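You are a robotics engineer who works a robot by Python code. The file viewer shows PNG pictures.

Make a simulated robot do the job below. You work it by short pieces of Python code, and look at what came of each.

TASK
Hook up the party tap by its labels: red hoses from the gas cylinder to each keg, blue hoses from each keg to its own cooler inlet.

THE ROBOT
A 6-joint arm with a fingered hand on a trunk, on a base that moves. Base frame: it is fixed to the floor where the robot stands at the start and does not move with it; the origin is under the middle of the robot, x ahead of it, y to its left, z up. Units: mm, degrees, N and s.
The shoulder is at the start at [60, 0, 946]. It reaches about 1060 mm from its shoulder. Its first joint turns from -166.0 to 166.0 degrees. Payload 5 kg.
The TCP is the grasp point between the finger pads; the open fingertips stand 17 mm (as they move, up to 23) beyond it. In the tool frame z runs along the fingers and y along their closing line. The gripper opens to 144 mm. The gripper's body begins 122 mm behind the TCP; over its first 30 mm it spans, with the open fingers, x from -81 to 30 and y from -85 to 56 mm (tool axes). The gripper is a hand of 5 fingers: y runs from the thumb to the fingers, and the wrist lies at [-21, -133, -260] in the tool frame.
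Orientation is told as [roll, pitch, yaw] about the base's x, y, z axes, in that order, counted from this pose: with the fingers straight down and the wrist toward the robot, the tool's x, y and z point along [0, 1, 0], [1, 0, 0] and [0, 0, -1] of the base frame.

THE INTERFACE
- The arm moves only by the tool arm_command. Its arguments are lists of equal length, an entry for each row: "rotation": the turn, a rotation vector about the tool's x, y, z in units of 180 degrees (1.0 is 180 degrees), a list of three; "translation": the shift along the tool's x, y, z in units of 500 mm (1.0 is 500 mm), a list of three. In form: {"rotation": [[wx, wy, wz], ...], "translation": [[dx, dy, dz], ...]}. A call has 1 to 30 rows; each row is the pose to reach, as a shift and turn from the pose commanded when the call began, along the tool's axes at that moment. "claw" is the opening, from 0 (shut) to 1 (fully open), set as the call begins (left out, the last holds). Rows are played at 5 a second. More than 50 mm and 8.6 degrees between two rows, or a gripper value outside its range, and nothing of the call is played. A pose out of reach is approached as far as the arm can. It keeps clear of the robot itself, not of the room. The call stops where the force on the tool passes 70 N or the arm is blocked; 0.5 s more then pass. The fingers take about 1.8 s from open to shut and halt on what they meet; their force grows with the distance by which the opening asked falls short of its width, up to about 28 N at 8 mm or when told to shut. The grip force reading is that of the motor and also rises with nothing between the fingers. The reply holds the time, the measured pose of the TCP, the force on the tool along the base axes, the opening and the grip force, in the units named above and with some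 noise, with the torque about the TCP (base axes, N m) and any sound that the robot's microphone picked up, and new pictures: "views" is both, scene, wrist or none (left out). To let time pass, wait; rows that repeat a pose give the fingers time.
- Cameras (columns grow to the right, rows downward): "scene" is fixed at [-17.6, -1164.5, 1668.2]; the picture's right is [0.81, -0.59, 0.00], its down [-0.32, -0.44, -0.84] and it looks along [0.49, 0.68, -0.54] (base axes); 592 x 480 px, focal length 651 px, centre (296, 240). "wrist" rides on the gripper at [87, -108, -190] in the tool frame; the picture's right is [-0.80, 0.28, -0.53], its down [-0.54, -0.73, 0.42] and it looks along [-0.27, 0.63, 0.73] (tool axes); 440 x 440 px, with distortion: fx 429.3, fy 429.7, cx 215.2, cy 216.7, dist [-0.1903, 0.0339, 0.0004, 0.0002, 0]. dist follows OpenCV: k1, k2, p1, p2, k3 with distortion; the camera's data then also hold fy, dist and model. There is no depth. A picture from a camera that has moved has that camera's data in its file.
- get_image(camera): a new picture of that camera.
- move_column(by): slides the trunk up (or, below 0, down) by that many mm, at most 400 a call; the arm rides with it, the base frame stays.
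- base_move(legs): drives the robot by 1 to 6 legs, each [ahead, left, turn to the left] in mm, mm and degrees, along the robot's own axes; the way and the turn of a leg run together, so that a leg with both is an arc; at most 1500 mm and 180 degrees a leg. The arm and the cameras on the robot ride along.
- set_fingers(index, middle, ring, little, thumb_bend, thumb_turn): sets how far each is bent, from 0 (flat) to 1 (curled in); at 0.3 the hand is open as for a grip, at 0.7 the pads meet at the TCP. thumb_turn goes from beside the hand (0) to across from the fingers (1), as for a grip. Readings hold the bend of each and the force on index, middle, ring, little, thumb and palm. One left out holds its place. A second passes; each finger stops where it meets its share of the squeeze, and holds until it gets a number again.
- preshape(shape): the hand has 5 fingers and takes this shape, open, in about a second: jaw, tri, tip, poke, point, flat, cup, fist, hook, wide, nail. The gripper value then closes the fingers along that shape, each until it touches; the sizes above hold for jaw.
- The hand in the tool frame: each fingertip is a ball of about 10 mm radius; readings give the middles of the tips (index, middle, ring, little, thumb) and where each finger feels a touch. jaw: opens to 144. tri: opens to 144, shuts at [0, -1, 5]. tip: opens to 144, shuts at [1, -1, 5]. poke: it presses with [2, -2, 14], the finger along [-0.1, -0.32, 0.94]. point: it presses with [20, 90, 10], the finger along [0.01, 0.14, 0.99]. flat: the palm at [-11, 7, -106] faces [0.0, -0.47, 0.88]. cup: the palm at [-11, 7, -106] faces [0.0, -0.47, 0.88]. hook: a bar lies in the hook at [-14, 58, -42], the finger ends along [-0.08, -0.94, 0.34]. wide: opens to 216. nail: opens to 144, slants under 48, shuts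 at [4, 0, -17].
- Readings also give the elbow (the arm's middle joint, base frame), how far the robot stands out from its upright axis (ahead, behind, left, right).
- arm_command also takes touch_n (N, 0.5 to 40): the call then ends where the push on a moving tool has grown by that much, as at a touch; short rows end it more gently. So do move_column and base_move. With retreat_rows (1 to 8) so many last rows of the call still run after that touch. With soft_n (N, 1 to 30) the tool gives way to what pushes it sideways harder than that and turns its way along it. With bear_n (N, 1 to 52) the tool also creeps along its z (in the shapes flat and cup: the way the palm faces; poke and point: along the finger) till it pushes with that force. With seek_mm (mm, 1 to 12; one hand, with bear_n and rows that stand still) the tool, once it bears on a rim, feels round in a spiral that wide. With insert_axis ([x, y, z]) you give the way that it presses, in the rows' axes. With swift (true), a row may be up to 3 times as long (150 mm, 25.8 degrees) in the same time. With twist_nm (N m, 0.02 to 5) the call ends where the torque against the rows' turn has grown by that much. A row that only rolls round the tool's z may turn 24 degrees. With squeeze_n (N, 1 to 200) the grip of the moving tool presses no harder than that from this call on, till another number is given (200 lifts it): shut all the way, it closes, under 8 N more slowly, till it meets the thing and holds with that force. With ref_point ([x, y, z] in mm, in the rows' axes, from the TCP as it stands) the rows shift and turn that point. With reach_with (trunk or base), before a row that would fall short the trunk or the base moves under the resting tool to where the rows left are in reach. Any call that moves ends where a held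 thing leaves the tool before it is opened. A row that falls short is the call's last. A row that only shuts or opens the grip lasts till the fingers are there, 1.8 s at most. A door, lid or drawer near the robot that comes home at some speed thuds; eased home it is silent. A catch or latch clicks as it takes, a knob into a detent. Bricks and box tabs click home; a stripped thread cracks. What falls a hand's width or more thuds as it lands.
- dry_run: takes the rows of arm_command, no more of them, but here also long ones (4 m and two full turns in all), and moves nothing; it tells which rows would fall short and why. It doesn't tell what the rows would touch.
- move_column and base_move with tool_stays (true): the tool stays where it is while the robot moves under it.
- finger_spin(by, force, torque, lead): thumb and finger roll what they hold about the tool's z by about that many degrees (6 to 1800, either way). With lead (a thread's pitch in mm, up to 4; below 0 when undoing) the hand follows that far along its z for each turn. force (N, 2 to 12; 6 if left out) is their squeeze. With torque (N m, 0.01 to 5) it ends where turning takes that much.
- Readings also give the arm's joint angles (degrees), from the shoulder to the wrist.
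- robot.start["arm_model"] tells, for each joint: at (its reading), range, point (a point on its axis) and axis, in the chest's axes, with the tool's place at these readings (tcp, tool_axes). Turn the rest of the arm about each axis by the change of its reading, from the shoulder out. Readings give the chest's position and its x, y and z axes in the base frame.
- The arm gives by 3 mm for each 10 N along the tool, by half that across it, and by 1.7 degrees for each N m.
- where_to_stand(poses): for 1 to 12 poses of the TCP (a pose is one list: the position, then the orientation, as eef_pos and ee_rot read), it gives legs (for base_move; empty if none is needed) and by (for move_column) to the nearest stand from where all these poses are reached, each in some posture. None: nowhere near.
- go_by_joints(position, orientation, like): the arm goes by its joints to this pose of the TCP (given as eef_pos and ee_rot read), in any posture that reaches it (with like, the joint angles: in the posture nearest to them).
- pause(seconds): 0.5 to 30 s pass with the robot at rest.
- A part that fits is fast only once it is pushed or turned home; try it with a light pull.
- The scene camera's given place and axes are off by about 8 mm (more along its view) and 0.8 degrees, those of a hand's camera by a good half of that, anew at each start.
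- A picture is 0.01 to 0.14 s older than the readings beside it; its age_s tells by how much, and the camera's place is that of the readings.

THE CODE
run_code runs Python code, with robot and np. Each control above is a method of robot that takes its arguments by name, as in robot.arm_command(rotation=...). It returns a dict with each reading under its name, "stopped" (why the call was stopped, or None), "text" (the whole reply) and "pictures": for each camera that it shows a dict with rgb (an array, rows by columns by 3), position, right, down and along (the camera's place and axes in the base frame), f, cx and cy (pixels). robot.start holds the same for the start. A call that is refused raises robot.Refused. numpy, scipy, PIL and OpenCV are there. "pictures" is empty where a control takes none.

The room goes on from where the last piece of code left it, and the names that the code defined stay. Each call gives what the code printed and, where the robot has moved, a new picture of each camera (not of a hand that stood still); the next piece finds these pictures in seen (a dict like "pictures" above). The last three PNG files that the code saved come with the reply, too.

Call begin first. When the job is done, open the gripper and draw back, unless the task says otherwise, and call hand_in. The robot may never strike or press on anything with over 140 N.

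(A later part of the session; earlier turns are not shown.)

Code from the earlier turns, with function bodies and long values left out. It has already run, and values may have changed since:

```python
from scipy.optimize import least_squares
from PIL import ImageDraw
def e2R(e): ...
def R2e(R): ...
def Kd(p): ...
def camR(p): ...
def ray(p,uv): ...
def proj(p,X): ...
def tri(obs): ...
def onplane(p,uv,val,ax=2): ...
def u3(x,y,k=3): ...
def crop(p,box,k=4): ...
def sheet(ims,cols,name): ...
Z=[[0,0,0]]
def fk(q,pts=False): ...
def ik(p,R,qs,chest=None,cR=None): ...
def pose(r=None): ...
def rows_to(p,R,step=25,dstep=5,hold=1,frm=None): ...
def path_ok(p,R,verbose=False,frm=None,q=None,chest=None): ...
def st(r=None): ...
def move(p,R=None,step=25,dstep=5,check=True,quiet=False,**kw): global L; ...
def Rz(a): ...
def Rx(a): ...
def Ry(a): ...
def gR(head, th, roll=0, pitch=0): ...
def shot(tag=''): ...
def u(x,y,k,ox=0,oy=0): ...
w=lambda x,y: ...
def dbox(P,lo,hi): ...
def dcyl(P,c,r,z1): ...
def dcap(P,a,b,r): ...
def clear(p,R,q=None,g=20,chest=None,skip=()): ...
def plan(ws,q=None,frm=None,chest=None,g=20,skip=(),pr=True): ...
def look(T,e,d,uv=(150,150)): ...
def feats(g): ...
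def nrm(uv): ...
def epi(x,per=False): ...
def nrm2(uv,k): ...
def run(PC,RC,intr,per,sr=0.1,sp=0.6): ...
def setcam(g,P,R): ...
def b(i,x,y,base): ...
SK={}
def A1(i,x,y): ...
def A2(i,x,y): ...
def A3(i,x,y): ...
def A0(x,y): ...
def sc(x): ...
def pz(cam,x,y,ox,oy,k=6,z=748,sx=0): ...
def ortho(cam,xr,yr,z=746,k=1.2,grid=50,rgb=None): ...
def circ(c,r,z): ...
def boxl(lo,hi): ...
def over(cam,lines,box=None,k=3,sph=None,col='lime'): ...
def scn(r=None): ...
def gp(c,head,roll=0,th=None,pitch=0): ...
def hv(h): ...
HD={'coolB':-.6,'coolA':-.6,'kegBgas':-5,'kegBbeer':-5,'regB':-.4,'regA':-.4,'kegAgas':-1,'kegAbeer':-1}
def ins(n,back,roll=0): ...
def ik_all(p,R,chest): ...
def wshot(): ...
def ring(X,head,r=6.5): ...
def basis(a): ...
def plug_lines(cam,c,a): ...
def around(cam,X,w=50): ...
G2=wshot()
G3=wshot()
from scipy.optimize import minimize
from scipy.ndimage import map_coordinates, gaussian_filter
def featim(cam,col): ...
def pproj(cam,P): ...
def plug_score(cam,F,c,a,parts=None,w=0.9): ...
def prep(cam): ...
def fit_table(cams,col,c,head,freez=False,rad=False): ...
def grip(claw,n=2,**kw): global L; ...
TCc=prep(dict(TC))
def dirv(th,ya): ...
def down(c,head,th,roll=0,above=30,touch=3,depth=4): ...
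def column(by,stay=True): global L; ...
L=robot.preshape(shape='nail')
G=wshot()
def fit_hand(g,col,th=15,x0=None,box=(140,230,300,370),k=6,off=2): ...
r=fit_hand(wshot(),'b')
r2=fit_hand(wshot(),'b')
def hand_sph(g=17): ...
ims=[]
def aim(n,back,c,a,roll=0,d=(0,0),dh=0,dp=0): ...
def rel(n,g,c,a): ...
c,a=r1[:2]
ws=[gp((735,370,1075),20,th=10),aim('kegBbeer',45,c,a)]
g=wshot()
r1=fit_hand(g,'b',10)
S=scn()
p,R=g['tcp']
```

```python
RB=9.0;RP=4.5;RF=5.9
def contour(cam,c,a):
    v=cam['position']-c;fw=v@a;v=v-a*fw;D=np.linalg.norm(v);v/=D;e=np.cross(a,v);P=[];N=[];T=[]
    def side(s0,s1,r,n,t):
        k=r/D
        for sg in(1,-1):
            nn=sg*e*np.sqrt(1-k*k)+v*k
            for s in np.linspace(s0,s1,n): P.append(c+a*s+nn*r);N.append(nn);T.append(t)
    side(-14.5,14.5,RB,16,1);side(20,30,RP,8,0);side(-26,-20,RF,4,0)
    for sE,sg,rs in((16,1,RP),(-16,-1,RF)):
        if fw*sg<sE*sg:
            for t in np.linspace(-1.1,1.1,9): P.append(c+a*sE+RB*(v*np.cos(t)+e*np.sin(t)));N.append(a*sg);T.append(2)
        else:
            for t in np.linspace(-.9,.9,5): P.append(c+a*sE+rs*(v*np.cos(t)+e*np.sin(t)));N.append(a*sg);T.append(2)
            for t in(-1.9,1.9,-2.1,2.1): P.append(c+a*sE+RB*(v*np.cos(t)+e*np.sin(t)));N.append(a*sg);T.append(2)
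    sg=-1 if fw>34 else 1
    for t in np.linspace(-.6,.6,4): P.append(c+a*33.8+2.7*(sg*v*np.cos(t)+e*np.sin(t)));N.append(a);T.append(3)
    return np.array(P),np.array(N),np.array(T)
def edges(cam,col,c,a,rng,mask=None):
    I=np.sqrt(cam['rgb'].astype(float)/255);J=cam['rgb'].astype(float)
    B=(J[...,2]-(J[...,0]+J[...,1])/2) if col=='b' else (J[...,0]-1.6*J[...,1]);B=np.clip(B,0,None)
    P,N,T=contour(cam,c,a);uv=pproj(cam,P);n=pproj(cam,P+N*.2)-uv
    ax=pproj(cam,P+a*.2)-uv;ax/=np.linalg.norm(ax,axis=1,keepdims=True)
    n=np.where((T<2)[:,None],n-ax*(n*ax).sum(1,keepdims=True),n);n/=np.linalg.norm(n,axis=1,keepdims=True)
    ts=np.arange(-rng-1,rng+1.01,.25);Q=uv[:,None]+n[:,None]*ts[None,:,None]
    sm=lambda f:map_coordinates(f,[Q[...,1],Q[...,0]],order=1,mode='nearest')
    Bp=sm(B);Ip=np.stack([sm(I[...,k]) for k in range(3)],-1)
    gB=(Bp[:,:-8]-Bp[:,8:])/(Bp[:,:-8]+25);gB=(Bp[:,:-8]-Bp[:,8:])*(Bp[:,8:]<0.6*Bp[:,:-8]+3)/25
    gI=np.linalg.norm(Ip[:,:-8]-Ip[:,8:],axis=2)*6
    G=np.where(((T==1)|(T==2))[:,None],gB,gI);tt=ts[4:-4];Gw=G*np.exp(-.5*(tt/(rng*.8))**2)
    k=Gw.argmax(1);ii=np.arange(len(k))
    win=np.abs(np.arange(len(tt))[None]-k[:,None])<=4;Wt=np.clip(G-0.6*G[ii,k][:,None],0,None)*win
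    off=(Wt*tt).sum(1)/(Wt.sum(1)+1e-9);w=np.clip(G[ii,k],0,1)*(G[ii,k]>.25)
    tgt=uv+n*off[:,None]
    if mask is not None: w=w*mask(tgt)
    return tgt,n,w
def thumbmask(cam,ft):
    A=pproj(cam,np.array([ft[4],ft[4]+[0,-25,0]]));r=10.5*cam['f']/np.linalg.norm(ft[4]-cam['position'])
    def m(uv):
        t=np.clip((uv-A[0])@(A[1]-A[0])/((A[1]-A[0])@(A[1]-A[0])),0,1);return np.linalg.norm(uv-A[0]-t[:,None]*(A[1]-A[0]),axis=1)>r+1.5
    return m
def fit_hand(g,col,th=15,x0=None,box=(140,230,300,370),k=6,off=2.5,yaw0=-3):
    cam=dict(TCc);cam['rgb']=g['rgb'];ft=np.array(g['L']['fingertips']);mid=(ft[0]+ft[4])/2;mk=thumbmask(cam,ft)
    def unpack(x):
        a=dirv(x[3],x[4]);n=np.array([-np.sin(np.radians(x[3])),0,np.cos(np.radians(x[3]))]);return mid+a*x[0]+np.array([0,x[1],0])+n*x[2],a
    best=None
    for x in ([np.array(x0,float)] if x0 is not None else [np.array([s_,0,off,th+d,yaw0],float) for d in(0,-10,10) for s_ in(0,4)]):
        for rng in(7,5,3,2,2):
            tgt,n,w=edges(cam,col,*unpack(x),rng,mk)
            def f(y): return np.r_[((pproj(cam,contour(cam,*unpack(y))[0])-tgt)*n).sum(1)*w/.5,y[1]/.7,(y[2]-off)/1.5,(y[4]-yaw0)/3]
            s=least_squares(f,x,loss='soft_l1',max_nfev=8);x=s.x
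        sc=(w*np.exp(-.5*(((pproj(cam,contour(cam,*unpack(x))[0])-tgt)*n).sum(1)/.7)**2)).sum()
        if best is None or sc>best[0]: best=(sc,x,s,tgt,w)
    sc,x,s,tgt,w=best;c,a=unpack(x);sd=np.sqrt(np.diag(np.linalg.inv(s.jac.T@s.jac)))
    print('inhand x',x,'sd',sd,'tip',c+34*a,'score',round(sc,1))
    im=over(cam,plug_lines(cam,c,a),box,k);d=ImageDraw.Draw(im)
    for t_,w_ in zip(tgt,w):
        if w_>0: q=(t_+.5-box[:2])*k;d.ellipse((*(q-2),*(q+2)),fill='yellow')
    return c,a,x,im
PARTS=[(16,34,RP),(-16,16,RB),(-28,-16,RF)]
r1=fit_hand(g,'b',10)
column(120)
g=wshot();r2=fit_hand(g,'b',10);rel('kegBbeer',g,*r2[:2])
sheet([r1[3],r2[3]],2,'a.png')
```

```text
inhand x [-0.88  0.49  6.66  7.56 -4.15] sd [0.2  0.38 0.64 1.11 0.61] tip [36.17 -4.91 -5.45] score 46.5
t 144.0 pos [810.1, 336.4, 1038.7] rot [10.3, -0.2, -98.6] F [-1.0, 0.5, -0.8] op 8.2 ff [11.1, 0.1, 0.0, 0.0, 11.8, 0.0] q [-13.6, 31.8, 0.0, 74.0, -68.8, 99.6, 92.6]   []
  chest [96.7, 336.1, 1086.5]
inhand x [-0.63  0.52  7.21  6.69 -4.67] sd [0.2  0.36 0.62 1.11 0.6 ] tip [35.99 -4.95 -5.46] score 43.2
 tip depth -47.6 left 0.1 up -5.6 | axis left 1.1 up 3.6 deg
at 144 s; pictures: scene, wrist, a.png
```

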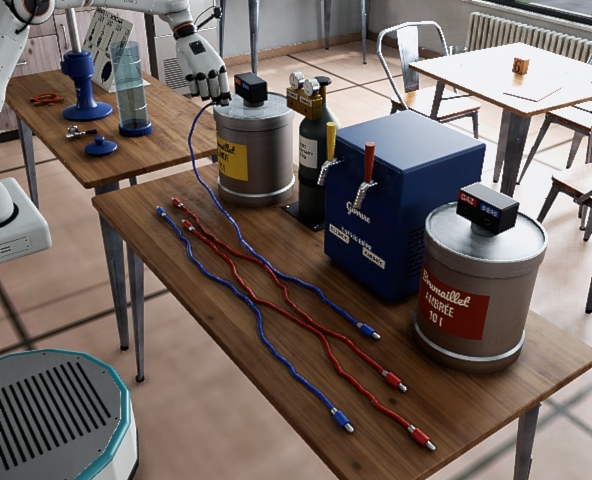

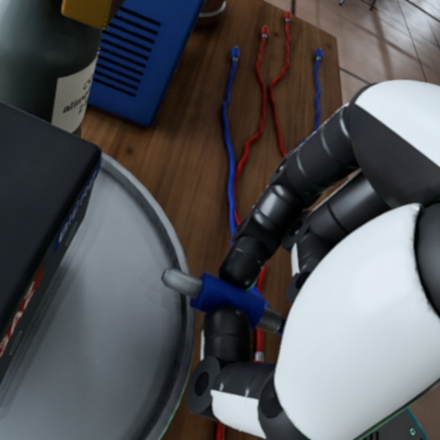

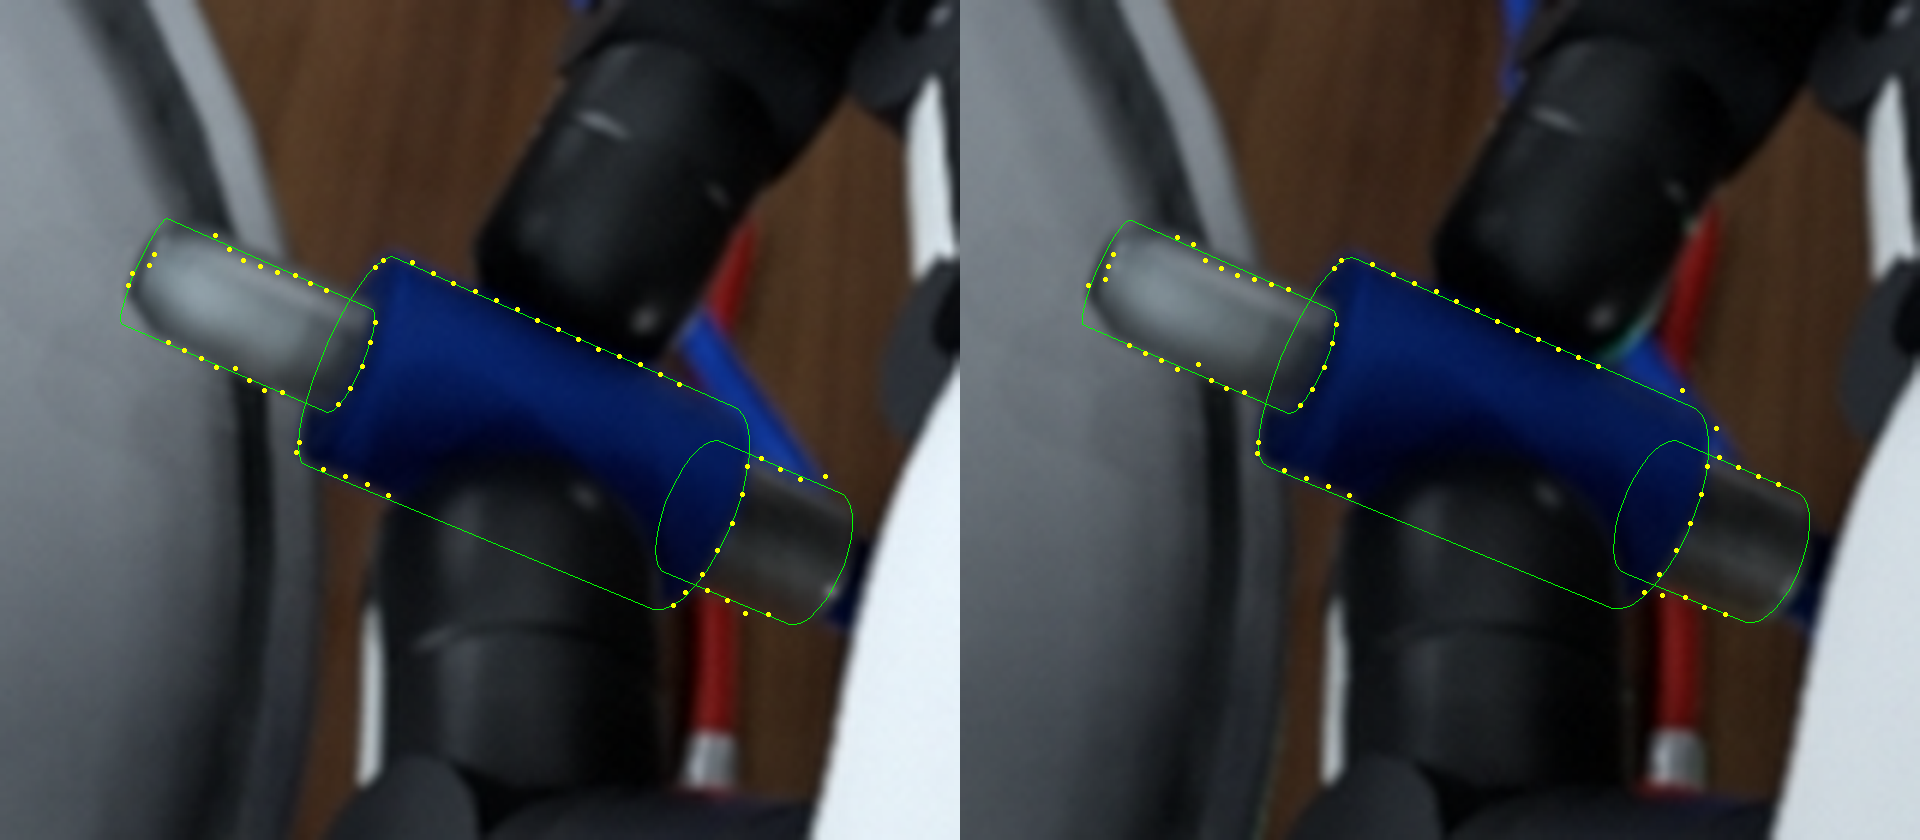

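```python
DIM=np.array([9.0,4.5,5.9,16,33.8])
def contour(cam,c,a,dim=None):
    RB,RP,RF,HL,TL=DIM if dim is None else dim
    v=cam['position']-c;fw=v@a;v=v-a*fw;D=np.linalg.norm(v);v/=D;e=np.cross(a,v);P=[];N=[];T=[]
    def side(s0,s1,r,n,t):
        k=r/D
        for sg in(1,-1):
            nn=sg*e*np.sqrt(1-k*k)+v*k
            for s in np.linspace(s0,s1,n): P.append(c+a*s+nn*r);N.append(nn);T.append(t)
    side(-14,14,RB,16,1);side(20,30,RP,8,0);side(-26,-20,RF,4,0)
    for sE,sg,rs in((HL,1,RP),(-HL,-1,RF)):
        if fw*sg<sE*sg:
            for t in np.linspace(-1.1,1.1,9): P.append(c+a*sE+RB*(v*np.cos(t)+e*np.sin(t)));N.append(a*sg);T.append(2)
        else:
            for t in np.linspace(-.9,.9,5): P.append(c+a*sE+rs*(v*np.cos(t)+e*np.sin(t)));N.append(a*sg);T.append(2)
            for t in(-1.9,1.9,-2.1,2.1): P.append(c+a*sE+RB*(v*np.cos(t)+e*np.sin(t)));N.append(a*sg);T.append(2)
    sg=-1 if fw>34 else 1
    for t in np.linspace(-.6,.6,4): P.append(c+a*TL+2.7*(sg*v*np.cos(t)+e*np.sin(t)));N.append(a);T.append(3)
    return np.array(P),np.array(N),np.array(T)
def fit_tab2(cam,col,c,h,dims=False,z=749.):
    prep(cam);x=np.r_[c[:2],h,np.zeros(5)].astype(float)
    un=lambda x:(np.r_[x[:2],z],hv(x[2]))
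    for rng in(6,4,2,2):
        tgt,n,w=edges(cam,col,*un(x),rng)
        f=lambda y:np.r_[((pproj(cam,contour(cam,*un(y),DIM+y[3:])[0])-tgt)*n).sum(1)*w/.5,y[3:]/(1 if dims else .01)]
        s=least_squares(f,x,loss='soft_l1',max_nfev=10);x=s.x
    return x[:3],DIM+x[3:],round(w.sum())
for cam,col,c_,h_ in[(G,'b',(740,497),88),(G2,'b',(723.4,368.5),92.7),(G3,'b',(723.4,368.5),92.7),(G3,'b',(620,378.4),86),(G2,'r',(684,401),91.6),(G3,'r',(684,401),91.6)]:
    print(col,*fit_tab2(cam,col,np.array(c_),h_,True))
def touches(n=6):
    global L
    T=[];F=[]
    for i in range(n):
        L=robot.pause(seconds=0.5);T.append([L['touch'][0],L['touch'][4]]);F.append([L['fingertips'][0],L['fingertips'][4]])
    return np.array(T),np.array(F)
T,F=touches();print(T.reshape(-1,6),F.mean(0))
```

```text
b [740.08 496.91  88.09] [ 8.91  4.22  5.54 15.86 33.98] 78
b [724.35 368.76  92.66] [ 8.94  4.59  6.19 15.9  33.98] 72
b [723.07 368.33  93.31] [ 8.97  5.    5.87 15.83 33.87] 78
b [619.38 378.36  85.77] [ 9.08  4.96  5.71 15.91 33.93] 78
r [682.72 401.05  87.91] [ 8.32  3.86  5.18 15.47 33.92] 63
r [682.92 400.93  91.18] [ 9.28  4.26  5.84 15.79 33.73] 75
[[  3.9   6.2 -13.4   4.  -11.  -15.3]
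 [  3.7   6.6 -12.9   4.4 -11.4 -14.9]
 [  4.4   5.8 -12.9   3.8 -11.2 -15.3]
 [  4.5   7.4 -13.3   3.5 -10.9 -14.6]
 [  3.9   5.9 -13.4   4.2 -11.6 -15.1]
 [  3.4   6.1 -12.6   3.4 -11.  -14.7]] [[  5.1  13.3 -15. ]
 [  2.5 -18.8 -18. ]]
at 147 s; pictures: scene, wrist
```

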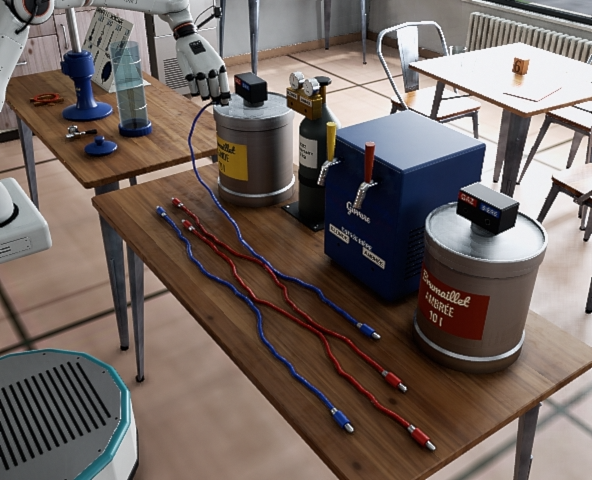

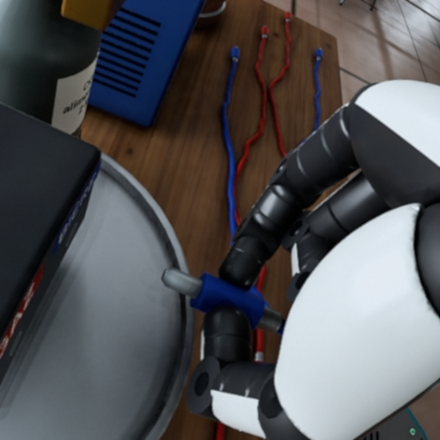

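```python
DIM=np.array([8.95,4.5,5.8,15.9,33.9])
def fit_hand(g,col,th=10,mid=None,x0=None,box=(140,230,300,370),k=6,off=0.8,yaw0=-3):
    cam=dict(TCc);cam['rgb']=g['rgb'];ft=np.array(g['L']['fingertips']);mk=thumbmask(cam,ft)
    if mid is None: t=g['L']['touch'];mid=(np.array(t[0])+t[4])/2
    def unpack(x):
        a=dirv(x[3],x[4]);n=np.array([-np.sin(np.radians(x[3])),0,np.cos(np.radians(x[3]))]);return mid+a*x[0]+np.array([0,x[1],0])+n*x[2],a
    best=None
    for x in ([np.r_[x0[:5],np.zeros(5)]] if x0 is not None else [np.r_[s_,0,off,th+d,yaw0,np.zeros(5)] for d in(0,-10,10) for s_ in(0,4)]):
        for rng in(7,5,3,2,2):
            tgt,n,w=edges(cam,col,*unpack(x),rng,mk)
            def f(y): return np.r_[((pproj(cam,contour(cam,*unpack(y),DIM+y[5:])[0])-tgt)*n).sum(1)*w/.5,y[1]/.5,(y[2]-off)/.7,(y[4]-yaw0)/3,y[5:]/.4]
            s=least_squares(f,x,loss='soft_l1',max_nfev=8);x=s.x
        sc=(w*np.exp(-.5*(((pproj(cam,contour(cam,*unpack(x),DIM+x[5:])[0])-tgt)*n).sum(1)/.7)**2)).sum()
        if best is None or sc>best[0]: best=(sc,x,s,tgt,w)
    sc,x,s,tgt,w=best;c,a=unpack(x);sd=np.sqrt(np.diag(np.linalg.inv(s.jac.T@s.jac)))
    print('inhand x',x,'sd',sd[3:5],'tip',c+34*a,'score',round(sc,1))
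    im=over(cam,plug_lines(cam,c,a),box,k);d=ImageDraw.Draw(im)
    for t_,w_ in zip(tgt,w):
        if w_>0: q=(t_+.5-box[:2])*k;d.ellipse((*(q-2),*(q+2)),fill='yellow')
    return c,a,x,im
mid=T.mean((0,1))
r1=fit_hand(g,'b',8,mid)
c,a=r1[:2]
move(*aim('kegBbeer',25,c,a),step=8)
g=wshot();r2=fit_hand(g,'b',8,mid);rel('kegBbeer',g,*r2[:2])
c,a=r2[:2]
print(clear(*aim('kegBbeer',-18,c,a),g=17)[:2])
move(*aim('kegBbeer',7,c,a),step=5)
g=wshot();r3=fit_hand(g,'b',8,mid);rel('kegBbeer',g,*r3[:2])
sheet([r2[3],r3[3]],2,'a.png')
```

```text
inhand x [ 0.08 -1.58  1.52  7.37 -4.43 -0.11 -0.09 -0.01 -0.17  0.13] sd [1.31 0.72] tip [37.43 -6.64 -8.16] score 44.6
t 148.3 pos [830.6, 333.9, 1044.4] rot [7.6, 0.4, -100.0] F [-0.5, -0.3, -0.4] op 8.2 ff [11.2, 0.0, 0.0, 0.0, 11.7, 0.1] q [-12.5, 37.7, 0.0, 63.3, -70.4, 107.2, 84.6]   []
inhand x [ 0.21 -1.65  1.71  4.08 -6.52  0.02 -0.38  0.   -0.16  0.01] sd [1.58 0.85] tip [37.71 -7.96 -9.91] score 47.4
 tip depth -25.0 left 1.9 up 3.0 | axis left 1.5 up 3.5 deg
[(np.float64(-2.1), 'cplB', 6), (np.float64(30.4), 'kegB', 5)]
t 150.2 pos [847.6, 331.6, 1043.4] rot [4.0, 0.1, -101.4] F [0.3, 0.1, -0.4] op 8.2 ff [11.0, 0.0, 0.0, 0.1, 11.8, 0.0] q [-11.6, 45.5, 0.0, 50.2, -74.9, 117.5, 74.5]   []
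inhand x [-0.36 -1.38  1.4  11.28 -1.82 -0.13  0.19 -0.07 -0.44  0.32] sd [1.82 1.01] tip [36.63 -4.88 -6.09] score 43.4
 tip depth -8.1 left -3.3 up -4.0 | axis left -4.5 up -7.2 deg
at 150 s; pictures: scene, wrist, a.png
```

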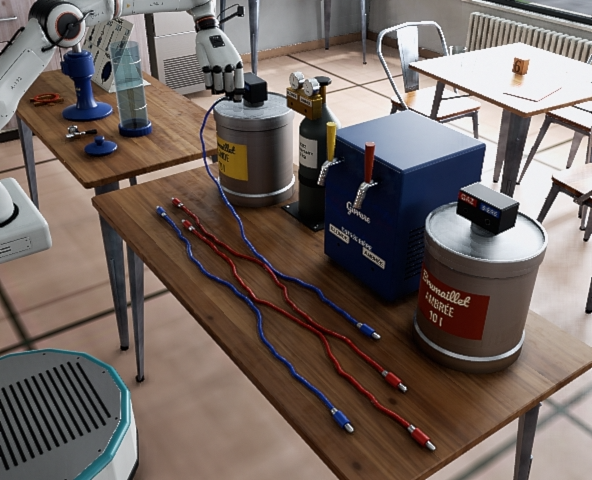

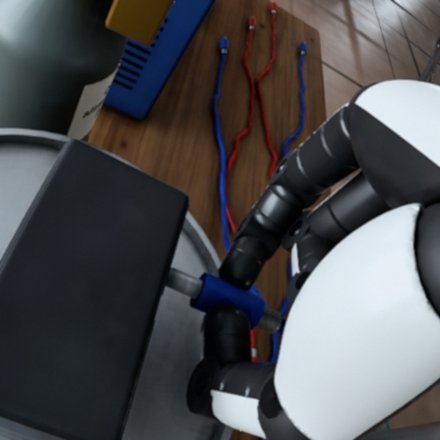

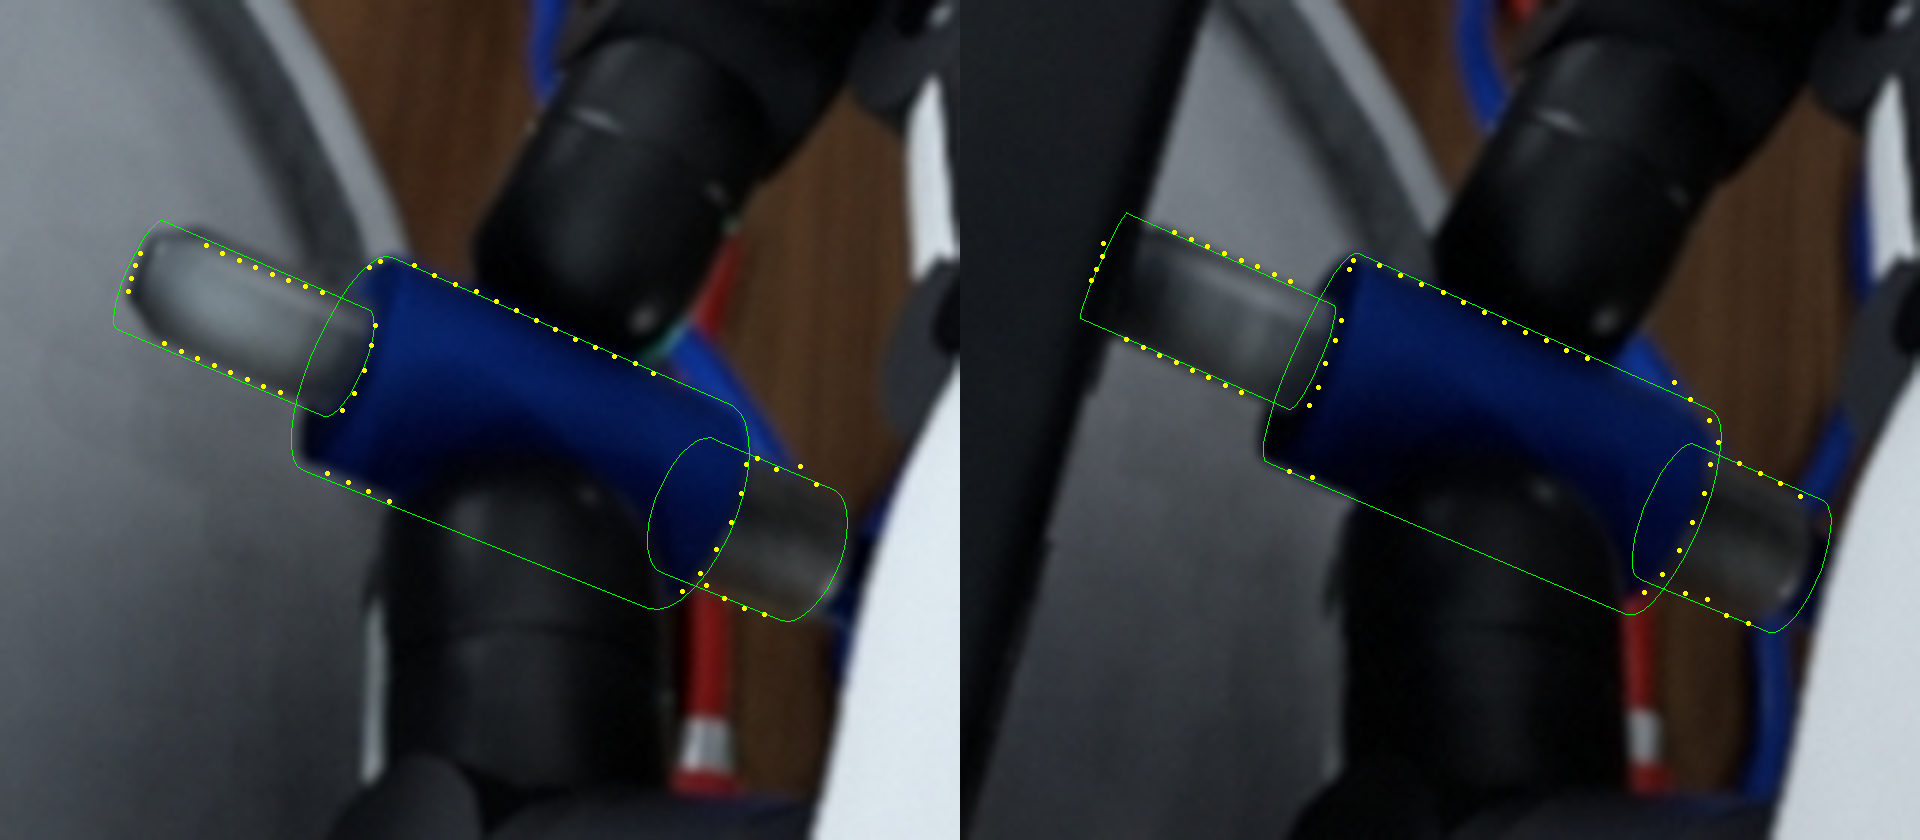

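```python
a=dirv(8.5,-3.3);tip=np.array([37.2,-6.1,-7.6]);c=tip-34*a
def fine(p,R,tol=0.7,n=3):
    for i in range(n):
        move(p,R,step=4,quiet=True,check=False);g=wshot();e=p-g['tcp'][0]
        if np.linalg.norm(e)<tol: break
    return g
def push(d,dist,step=1,hold=1,**kw):
    global L
    R=pose()[1];v=R.T@np.array(d,float);n=int(np.ceil(dist/step));ks=list(np.arange(1,n+1)/n)+[1]*hold
    L=robot.arm_command(rotation=Z*len(ks),translation=[(v*dist*k/500).tolist() for k in ks],**kw);st();return L
g=fine(*aim('kegBbeer',4,c,a));rel('kegBbeer',g,c,a)
push(hv(HD['kegBbeer']),12,step=.7,touch_n=3)
g=wshot();rel('kegBbeer',g,c,a);print(L['text'])
r3=fit_hand(g,'b',8,mid);r3[3].save('a.png')
```

```text
tip depth -4.8 left 2.6 up -0.6 | axis left 0.3 up -0.2 deg
t 156.5 pos [862.4, 332.0, 1042.0] rot [8.4, 0.0, -98.0] F [-2.5, 0.6, 0.6] op 7.6 ff [17.3, 0.1, 0.1, 0.0, 16.7, 0.0] q [-12.0, 42.7, 0.0, 55.6, -71.6, 107.6, 81.3] STOP: stopped in row 17: the force on the tool changed by as much as was asked; the commanded pose now lies on the row's line, as far along as the tool got []
 tip depth 6.1 left 1.4 up 0.1 | axis left 0.3 up -0.1 deg
clock: 156.5
eef_pos: [862.4, 332.0, 1042.0]
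ee_rot: [8.4, 0.0, -98.0]
force: [-2.5, 0.6, 0.6]
ft_torque: [0.02, -0.06, 0.03]
opening: 7.6
gripper_force: 17.8
shape: nail
bend: [0.74, 1.0, 1.0, 1.0, 0.51, 1.0]
finger forces: [17.3, 0.1, 0.1, 0.0, 16.7, 0.0]
fingertips: [[3.9, 13.1, -15.5], [-12.7, -2.9, -83.7], [-35.2, -6.3, -92.3], [-52.7, -7.4, -100.2], [3.0, -17.6, -18.4]]
touch: [[1.2, 4.8, -9.1], -, -, -, [1.1, -10.7, -11.8]]
joint angles: [-12.0, 42.7, 0.0, 55.6, -71.6, 107.6, 81.3]
elbow: [416.0, 387.0, 1320.3]
joints allow a turn about the tool's z of: [20.0, -80.0]
trunk travel left (down, up): [-495.0, 95.0]
robot x, y, heading: [96.4, 335.2, -0.6]
stands out: [859.0, 319.0, 319.0, 319.0]
chest position: [96.7, 336.1, 1086.4]
chest axes: [[1.0, -0.0064, -0.0015], [0.0064, 1.0, -0.0007], [0.0015, 0.0007, 1.0]]
stopped in row 17: the force on the tool changed by as much as was asked; the commanded pose now lies on the row's line, as far along as the tool got
inhand x [-1.17 -1.4   2.36  9.63 -2.73 -0.37  0.16 -0.16 -0.61  0.  ] sd [2.26 1.24] tip [35.86 -5.39 -6.22] score 26.6
at 156 s; pictures: scene, wrist, a.png
```

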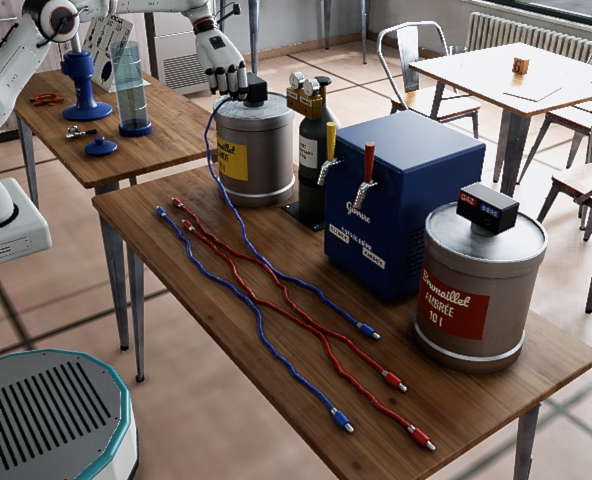

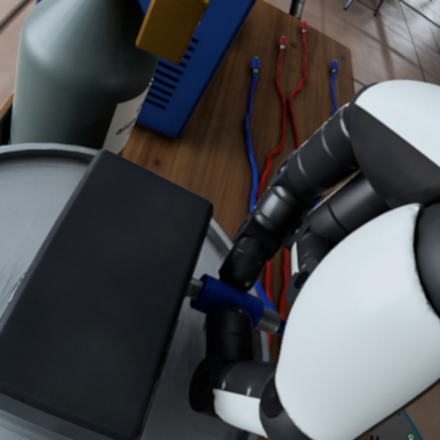

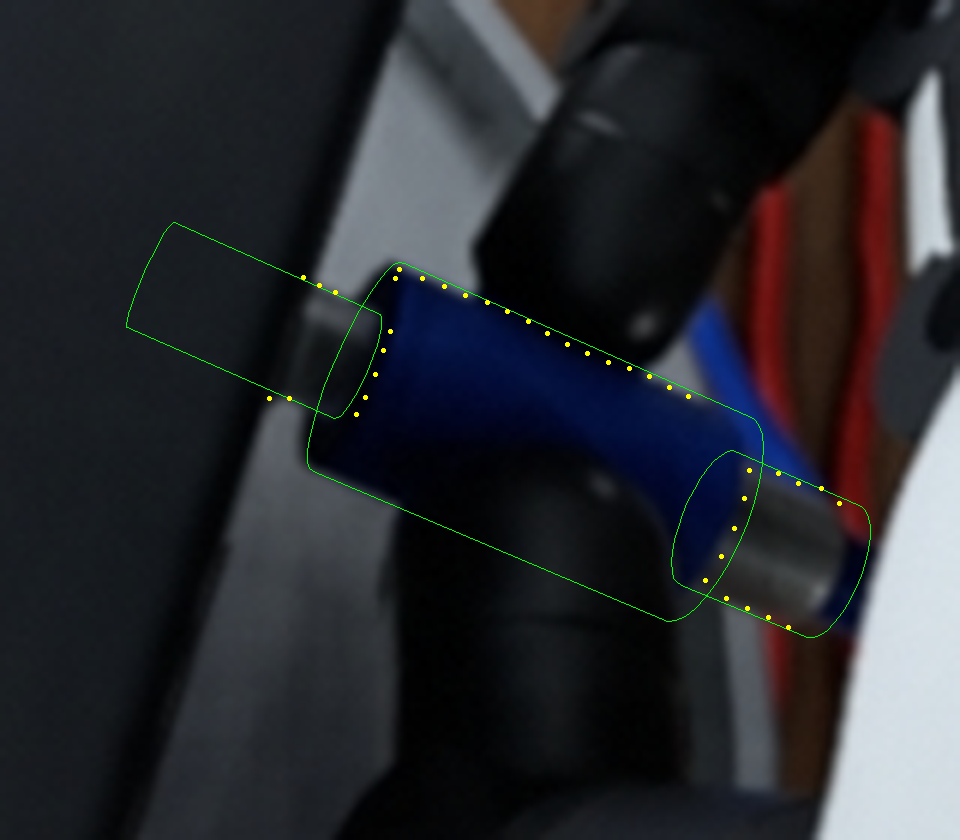

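```python
def st(r=None):
    r=r or L
    extra=[l for l in r['text'].split('\n') if l.split(':')[0] not in KEYS and not l.startswith('stopped in')]
    print('t',r['clock'],'pos',r['eef_pos'],'rot',r['ee_rot'],'F',r['force'],'op',r['opening'],'ff',r['finger forces'],'q',np.round(r['joint angles']).astype(int).tolist(),('STOP: '+r['stopped'][:70]) if r['stopped'] else '',extra or '')
KEYS={l.split(':')[0] for l in L['text'].split('\n') if not l.startswith('stopped')}
ax=hv(HD['kegBbeer'])
for i in range(4):
    push(ax,3,step=.7,hold=3,touch_n=10)
    g=wshot();rel('kegBbeer',g,c,a);print('  ',L.get('touch'),L['fingertips'][0],L['fingertips'][4],L['ft_torque'])
    if L['stopped'] or L['force'][0]<-14: break
crop(g,(140,230,300,390),6).save('a.png')
```

```text
t 158.2 pos [864.3, 332.5, 1043.7] rot [8.4, 0.0, -98.1] F [-4.4, 0.0, 1.5] op 5.7 ff [26.1, 0.1, 0.0, 0.0, 26.1, 0.1] q [-12, 43, 0, 55, -72, 108, 81]  ['mean force: [-5.27, 0.1, 1.11]']
 tip depth 6.8 left 2.2 up 0.5 | axis left 0.2 up -0.1 deg
   [[2.4, 4.8, -10.2], None, None, None, [0.0, -9.4, -9.6]] [6.1, 12.6, -15.2] [1.3, -17.4, -18.0] [-0.02, -0.09, -0.02]
t 160.0 pos [865.5, 332.5, 1043.5] rot [8.4, 0.1, -98.1] F [-4.8, -1.3, 1.0] op 6.2 ff [26.8, 0.1, 0.0, 0.0, 25.4, 0.1] q [-12, 44, 0, 54, -72, 108, 81]  ['mean force: [-5.23, -0.62, 1.31]']
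 tip depth 9.0 left 2.7 up 0.5 | axis left 0.2 up -0.0 deg
   [[3.0, 6.1, -10.0], None, None, None, [0.2, -9.5, -10.7]] [6.1, 12.6, -15.2] [1.3, -17.4, -18.0] [0.06, -0.11, -0.01]
t 161.8 pos [869.1, 333.1, 1044.7] rot [8.4, 0.1, -98.1] F [-9.3, -0.7, 1.9] op 6.2 ff [27.1, 0.0, 0.0, 0.0, 25.7, 0.1] q [-12, 44, 0, 53, -72, 109, 80]  ['mean force: [-9.17, -0.38, 2.24]']
 tip depth 12.7 left 3.8 up 1.8 | axis left 0.1 up -0.1 deg
   [[3.6, 6.3, -9.5], None, None, None, [-0.5, -8.9, -11.2]] [6.1, 12.6, -15.2] [2.9, -17.4, -18.1] [-0.01, -0.15, 0.02]
t 163.6 pos [871.4, 332.9, 1044.1] rot [8.5, 0.1, -98.0] F [-12.1, 1.6, 3.6] op 5.7 ff [28.4, 0.1, 0.0, 0.0, 27.7, 0.0] q [-12, 45, 0, 51, -72, 109, 79]  ['mean force: [-12.61, 0.6, 2.84]']
 tip depth 14.9 left 3.2 up 1.6 | axis left 0.3 up -0.0 deg
   [[1.2, 4.9, -10.3], None, None, None, [0.3, -8.9, -10.6]] [5.4, 12.0, -14.7] [2.9, -17.4, -18.1] [0.03, -0.19, 0.1]
at 164 s; pictures: scene, wrist, a.png
```

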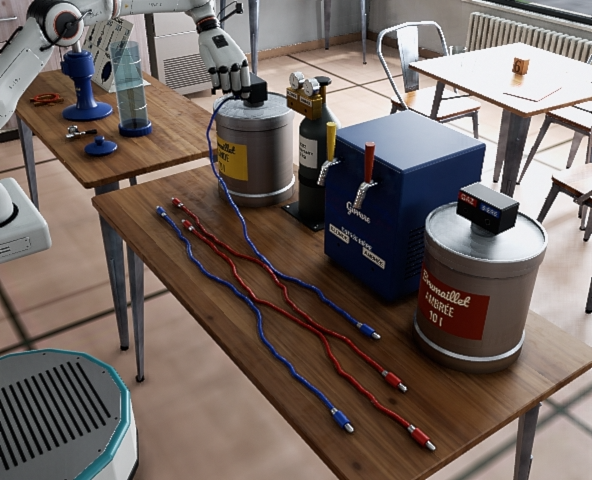

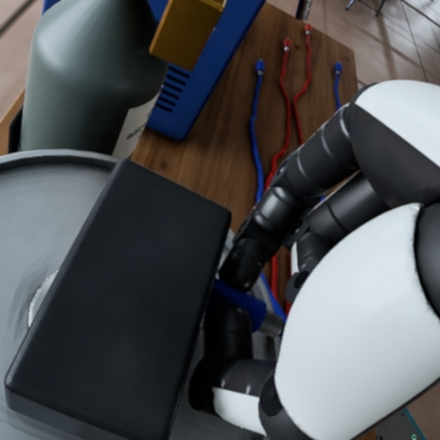

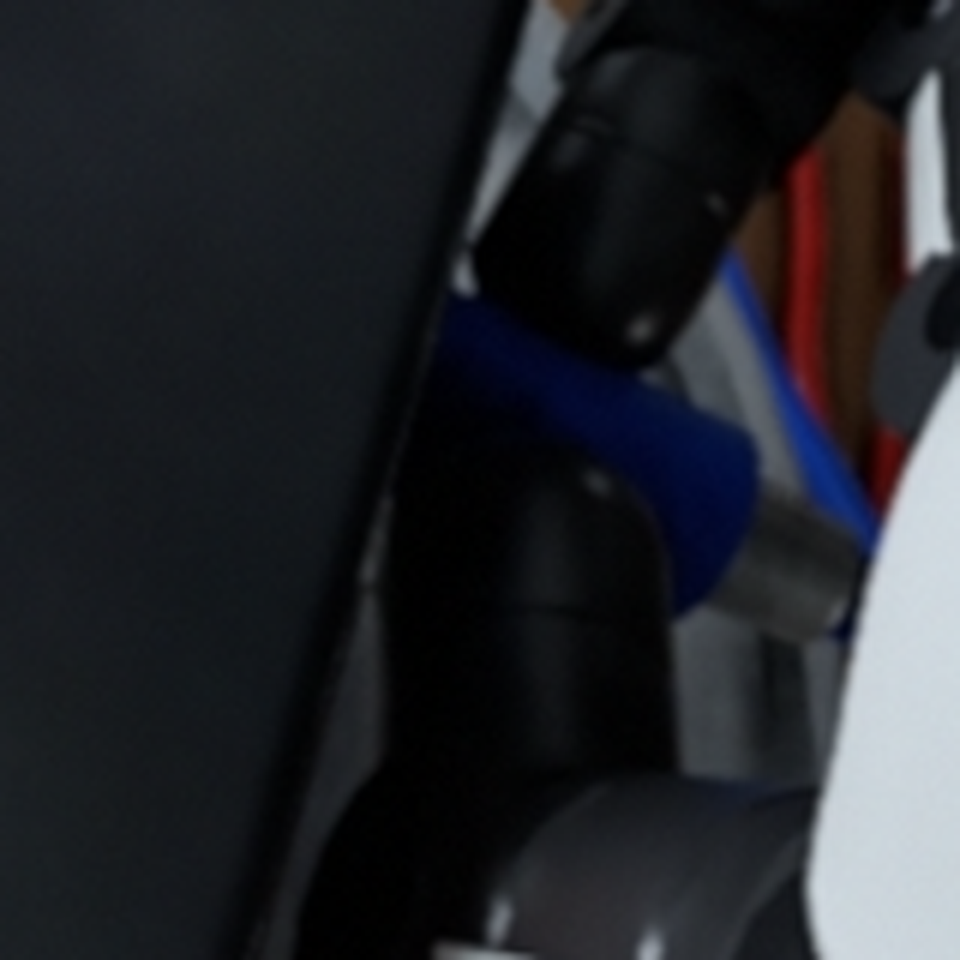

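```python
for i in range(6):
    push(ax,2,step=.7,hold=3,touch_n=12)
    g=wshot();rel('kegBbeer',g,c,a);print('  ',L.get('touch'),L['ft_torque'])
    if L['stopped'] or L['force'][0]<-24 or 'click' in L['text']: break
print(L['text'])
crop(g,(140,230,300,390),6).save('a.png')
```

```text
t 165.0 pos [872.5, 332.6, 1045.5] rot [8.5, 0.2, -98.1] F [-16.8, 0.7, 3.8] op 5.8 ff [27.9, 0.1, 0.0, 0.0, 27.8, 0.1] q [-12, 45, 0, 51, -72, 109, 79]  ['mean force: [-15.73, 0.94, 3.63]']
 tip depth 16.2 left 3.2 up 2.4 | axis left 0.2 up 0.0 deg
   [[1.3, 5.1, -9.9], None, None, None, [0.9, -8.7, -10.6]] [-0.04, -0.22, 0.07]
t 166.4 pos [873.5, 333.0, 1044.5] rot [8.5, 0.1, -98.0] F [-12.6, 1.0, 2.6] op 5.4 ff [27.0, 0.0, 0.0, 0.0, 26.7, 0.1] q [-12, 46, 0, 50, -73, 110, 79]  ['mean force: [-13.63, 1.79, 1.77]']
 tip depth 18.0 left 3.4 up 1.6 | axis left 0.3 up -0.0 deg
   [[1.0, 5.2, -10.0], None, None, None, [1.3, -10.0, -10.7]] [-0.03, -0.17, 0.12]
t 167.8 pos [875.9, 333.5, 1044.3] rot [8.5, 0.2, -98.0] F [-14.2, 1.0, 3.8] op 5.4 ff [27.7, 0.0, 0.1, 0.0, 26.8, 0.0] q [-12, 46, 0, 49, -73, 110, 78]  ['mean force: [-13.51, 1.08, 3.68]', 'heard: snap']
 tip depth 19.7 left 3.6 up 1.7 | axis left 0.3 up -0.0 deg
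   [[1.2, 4.6, -10.3], None, None, None, [1.1, -10.2, -10.7]] [-0.03, -0.19, 0.12]
t 169.2 pos [878.9, 332.4, 1044.1] rot [8.7, 0.1, -98.3] F [-15.8, -0.5, 3.7] op 5.9 ff [28.8, 0.0, 0.0, 0.0, 27.8, 0.0] q [-12, 47, 0, 48, -73, 111, 78]  ['mean force: [-15.51, 0.16, 3.69]']
 tip depth 22.4 left 2.8 up 1.8 | axis left 0.0 up 0.1 deg
   [[1.0, 6.0, -9.6], None, None, None, [-0.9, -9.1, -11.9]] [-0.03, -0.25, -0.05]
t 170.6 pos [879.1, 332.0, 1044.0] rot [8.7, 0.1, -98.4] F [-17.4, -0.3, 4.2] op 5.8 ff [29.2, 0.0, 0.0, 0.0, 27.8, 0.0] q [-12, 47, 0, 48, -73, 111, 78]  ['mean force: [-18.23, 0.01, 3.36]']
 tip depth 22.3 left 2.4 up 1.7 | axis left -0.1 up 0.1 deg
   [[0.6, 5.7, -10.1], None, None, None, [-1.3, -9.4, -11.1]] [-0.01, -0.32, -0.06]
t 172.0 pos [882.3, 333.1, 1045.7] rot [8.7, 0.2, -98.4] F [-22.6, 0.7, 2.5] op 5.8 ff [28.8, 0.0, 0.1, 0.0, 28.6, 0.0] q [-12, 48, 0, 47, -73, 111, 77]  ['mean force: [-22.01, 1.01, 2.85]']
 tip depth 25.0 left 3.5 up 2.6 | axis left -0.1 up 0.2 deg
   [[0.9, 5.9, -10.0], None, None, None, [-2.9, -8.4, -11.1]] [0.06, -0.31, -0.05]
clock: 172.0
eef_pos: [882.3, 333.1, 1045.7]
ee_rot: [8.7, 0.2, -98.4]
force: [-22.6, 0.7, 2.5]
mean force: [-22.01, 1.01, 2.85]
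ft_torque: [0.06, -0.31, -0.05]
opening: 5.8
gripper_force: 28.7
shape: nail
bend: [0.74, 1.0, 1.0, 1.0, 0.52, 1.0]
finger forces: [28.8, 0.0, 0.1, 0.0, 28.6, 0.0]
fingertips: [[3.8, 12.3, -14.4], [-12.7, -2.9, -83.7], [-35.2, -6.3, -92.3], [-52.7, -7.4, -100.2], [0.6, -16.7, -17.5]]
touch: [[0.9, 5.9, -10.0], -, -, -, [-2.9, -8.4, -11.1]]
joint angles: [-11.6, 47.8, 0.0, 46.9, -73.3, 111.3, 77.4]
elbow: [441.4, 392.6, 1293.3]
joints allow a turn about the tool's z of: [10.0, -90.0]
trunk travel left (down, up): [-495.0, 95.0]
robot x, y, heading: [96.4, 335.2, -0.6]
stands out: [877.0, 319.0, 319.0, 319.0]
chest position: [93.7, 335.4, 1085.1]
chest axes: [[1.0, -0.0064, 0.0003], [0.0064, 1.0, -0.0008], [-0.0003, 0.0008, 1.0]]
at 172 s; pictures: scene, wrist, a.png
```

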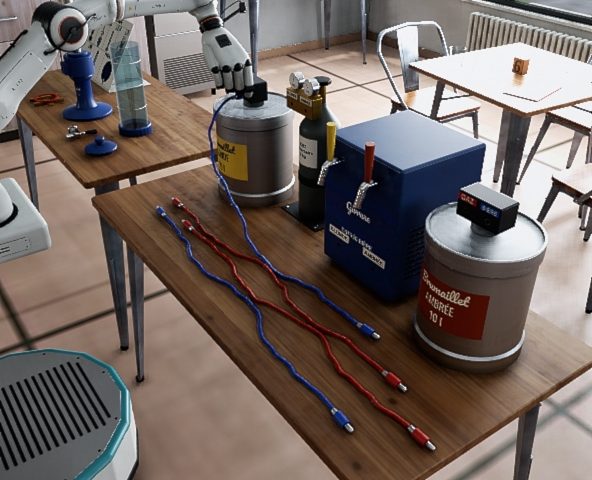

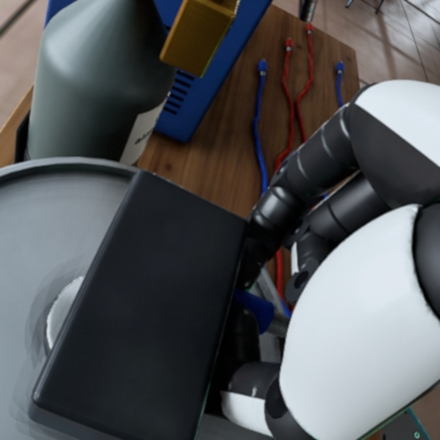

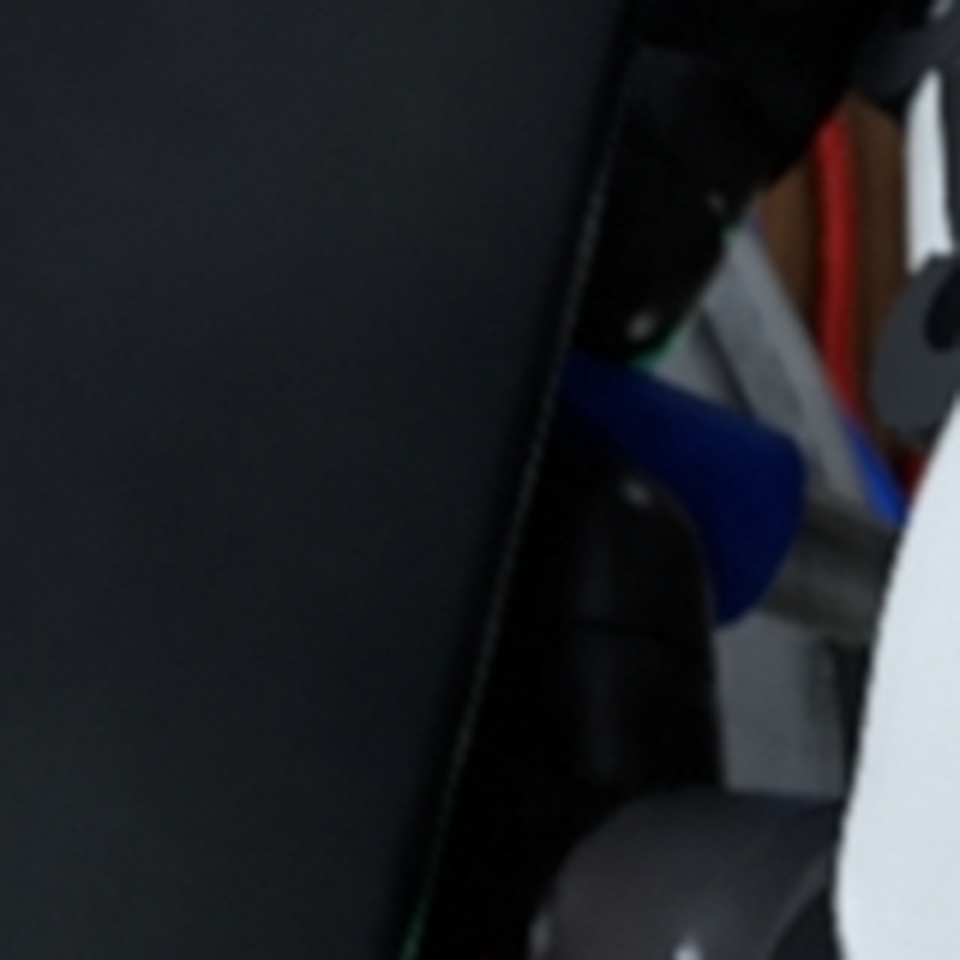

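```python
def mf(): return np.array(L.get('mean force',L['force']))
def pulltest(ax,c,a,n):
    for i in range(12):
        f=mf()@ax
        if f>4: break
        push(-ax,2.5 if f<-6 else 1.2,step=.8,hold=3)
        if 'heard' in L['text']: break
    g=wshot();rel(n,g,c,a)
pulltest(ax,c,a,'kegBbeer')
push(ax,1.5,step=.8,hold=3)
grip(0.22,4)
p,R=pose();move(p+[-6,0,45],R,step=8)
move(p+[-90,0,60],Ry(-15)@R,step=15)
g=wshot();S=scn()
cc=SK['kegBbeer']-16*ax
sheet([over(g,plug_lines(g,cc,ax),around(g,cc,75),6),over(S,[],around(S,cc,50),9)],2,'a.png')
```

```text
t 173.5 pos [882.1, 333.2, 1045.8] rot [8.7, 0.1, -98.3] F [-14.1, -1.4, 3.2] op 5.8 ff [29.8, 0.0, 0.0, 0.0, 28.5, 0.0] q [-12, 47, 0, 48, -73, 111, 78]  ['mean force: [-13.78, -0.68, 3.1]']
t 175.0 pos [881.8, 333.1, 1045.7] rot [8.5, 0.1, -98.1] F [-8.7, -0.3, 6.0] op 5.9 ff [29.7, 0.0, 0.0, 0.0, 29.4, 0.1] q [-12, 47, 0, 48, -73, 111, 78]  ['mean force: [-8.42, -0.09, 5.51]']
t 176.5 pos [879.4, 332.2, 1045.9] rot [8.4, 0.0, -98.0] F [1.3, -1.1, 3.4] op 5.8 ff [29.0, 0.0, 0.1, 0.0, 29.3, 0.0] q [-12, 47, 0, 49, -73, 110, 78]  ['mean force: [0.83, 0.01, 3.5]']
t 177.6 pos [879.1, 332.1, 1045.9] rot [8.5, 0.1, -97.9] F [7.2, 0.2, 2.4] op 5.8 ff [28.8, 0.1, 0.0, 0.0, 29.7, 0.1] q [-12, 46, 0, 49, -73, 110, 78]  ['mean force: [6.75, 0.57, 3.17]']
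 tip depth 22.7 left 3.1 up 2.6 | axis left 0.4 up 0.0 deg
t 178.7 pos [879.1, 332.1, 1045.9] rot [8.5, 0.1, -98.0] F [3.2, 0.0, 2.7] op 5.8 ff [28.7, 0.0, 0.0, 0.0, 29.3, 0.0] q [-12, 47, 0, 49, -73, 110, 78]  ['mean force: [3.57, 0.54, 3.01]']
t 181.1 pos [878.6, 331.9, 1044.5] rot [8.3, -0.1, -98.0] F [0.4, -0.7, -0.1] op 32.1 ff [0.0, 0.0, 0.0, 0.0, 0.0, 0.0] q [-12, 47, 0, 48, -73, 111, 78]  ['mean force: [0.36, -0.43, 0.47]']
  grip 0.0 tips [2.1, 27.1, -15.9] [2.6, -26.5, -16.7] touch None T [0.0, 0.0, 0.01]
t 182.8 pos [872.5, 329.6, 1088.1] rot [8.3, -0.1, -98.0] F [0.6, -0.6, 0.8] op 32.1 ff [0.0, 0.1, 0.0, 0.0, 0.1, 0.0] q [-12, 45, 0, 45, -76, 117, 72]  
t 184.5 pos [790.2, 333.5, 1103.9] rot [23.2, 2.5, -97.7] F [-0.1, -0.3, 0.6] op 32.1 ff [0.0, 0.0, 0.0, 0.0, 0.0, 0.1] q [-15, 17, 0, 88, -68, 88, 107]
at 184 s; pictures: scene, wrist, a.png
```

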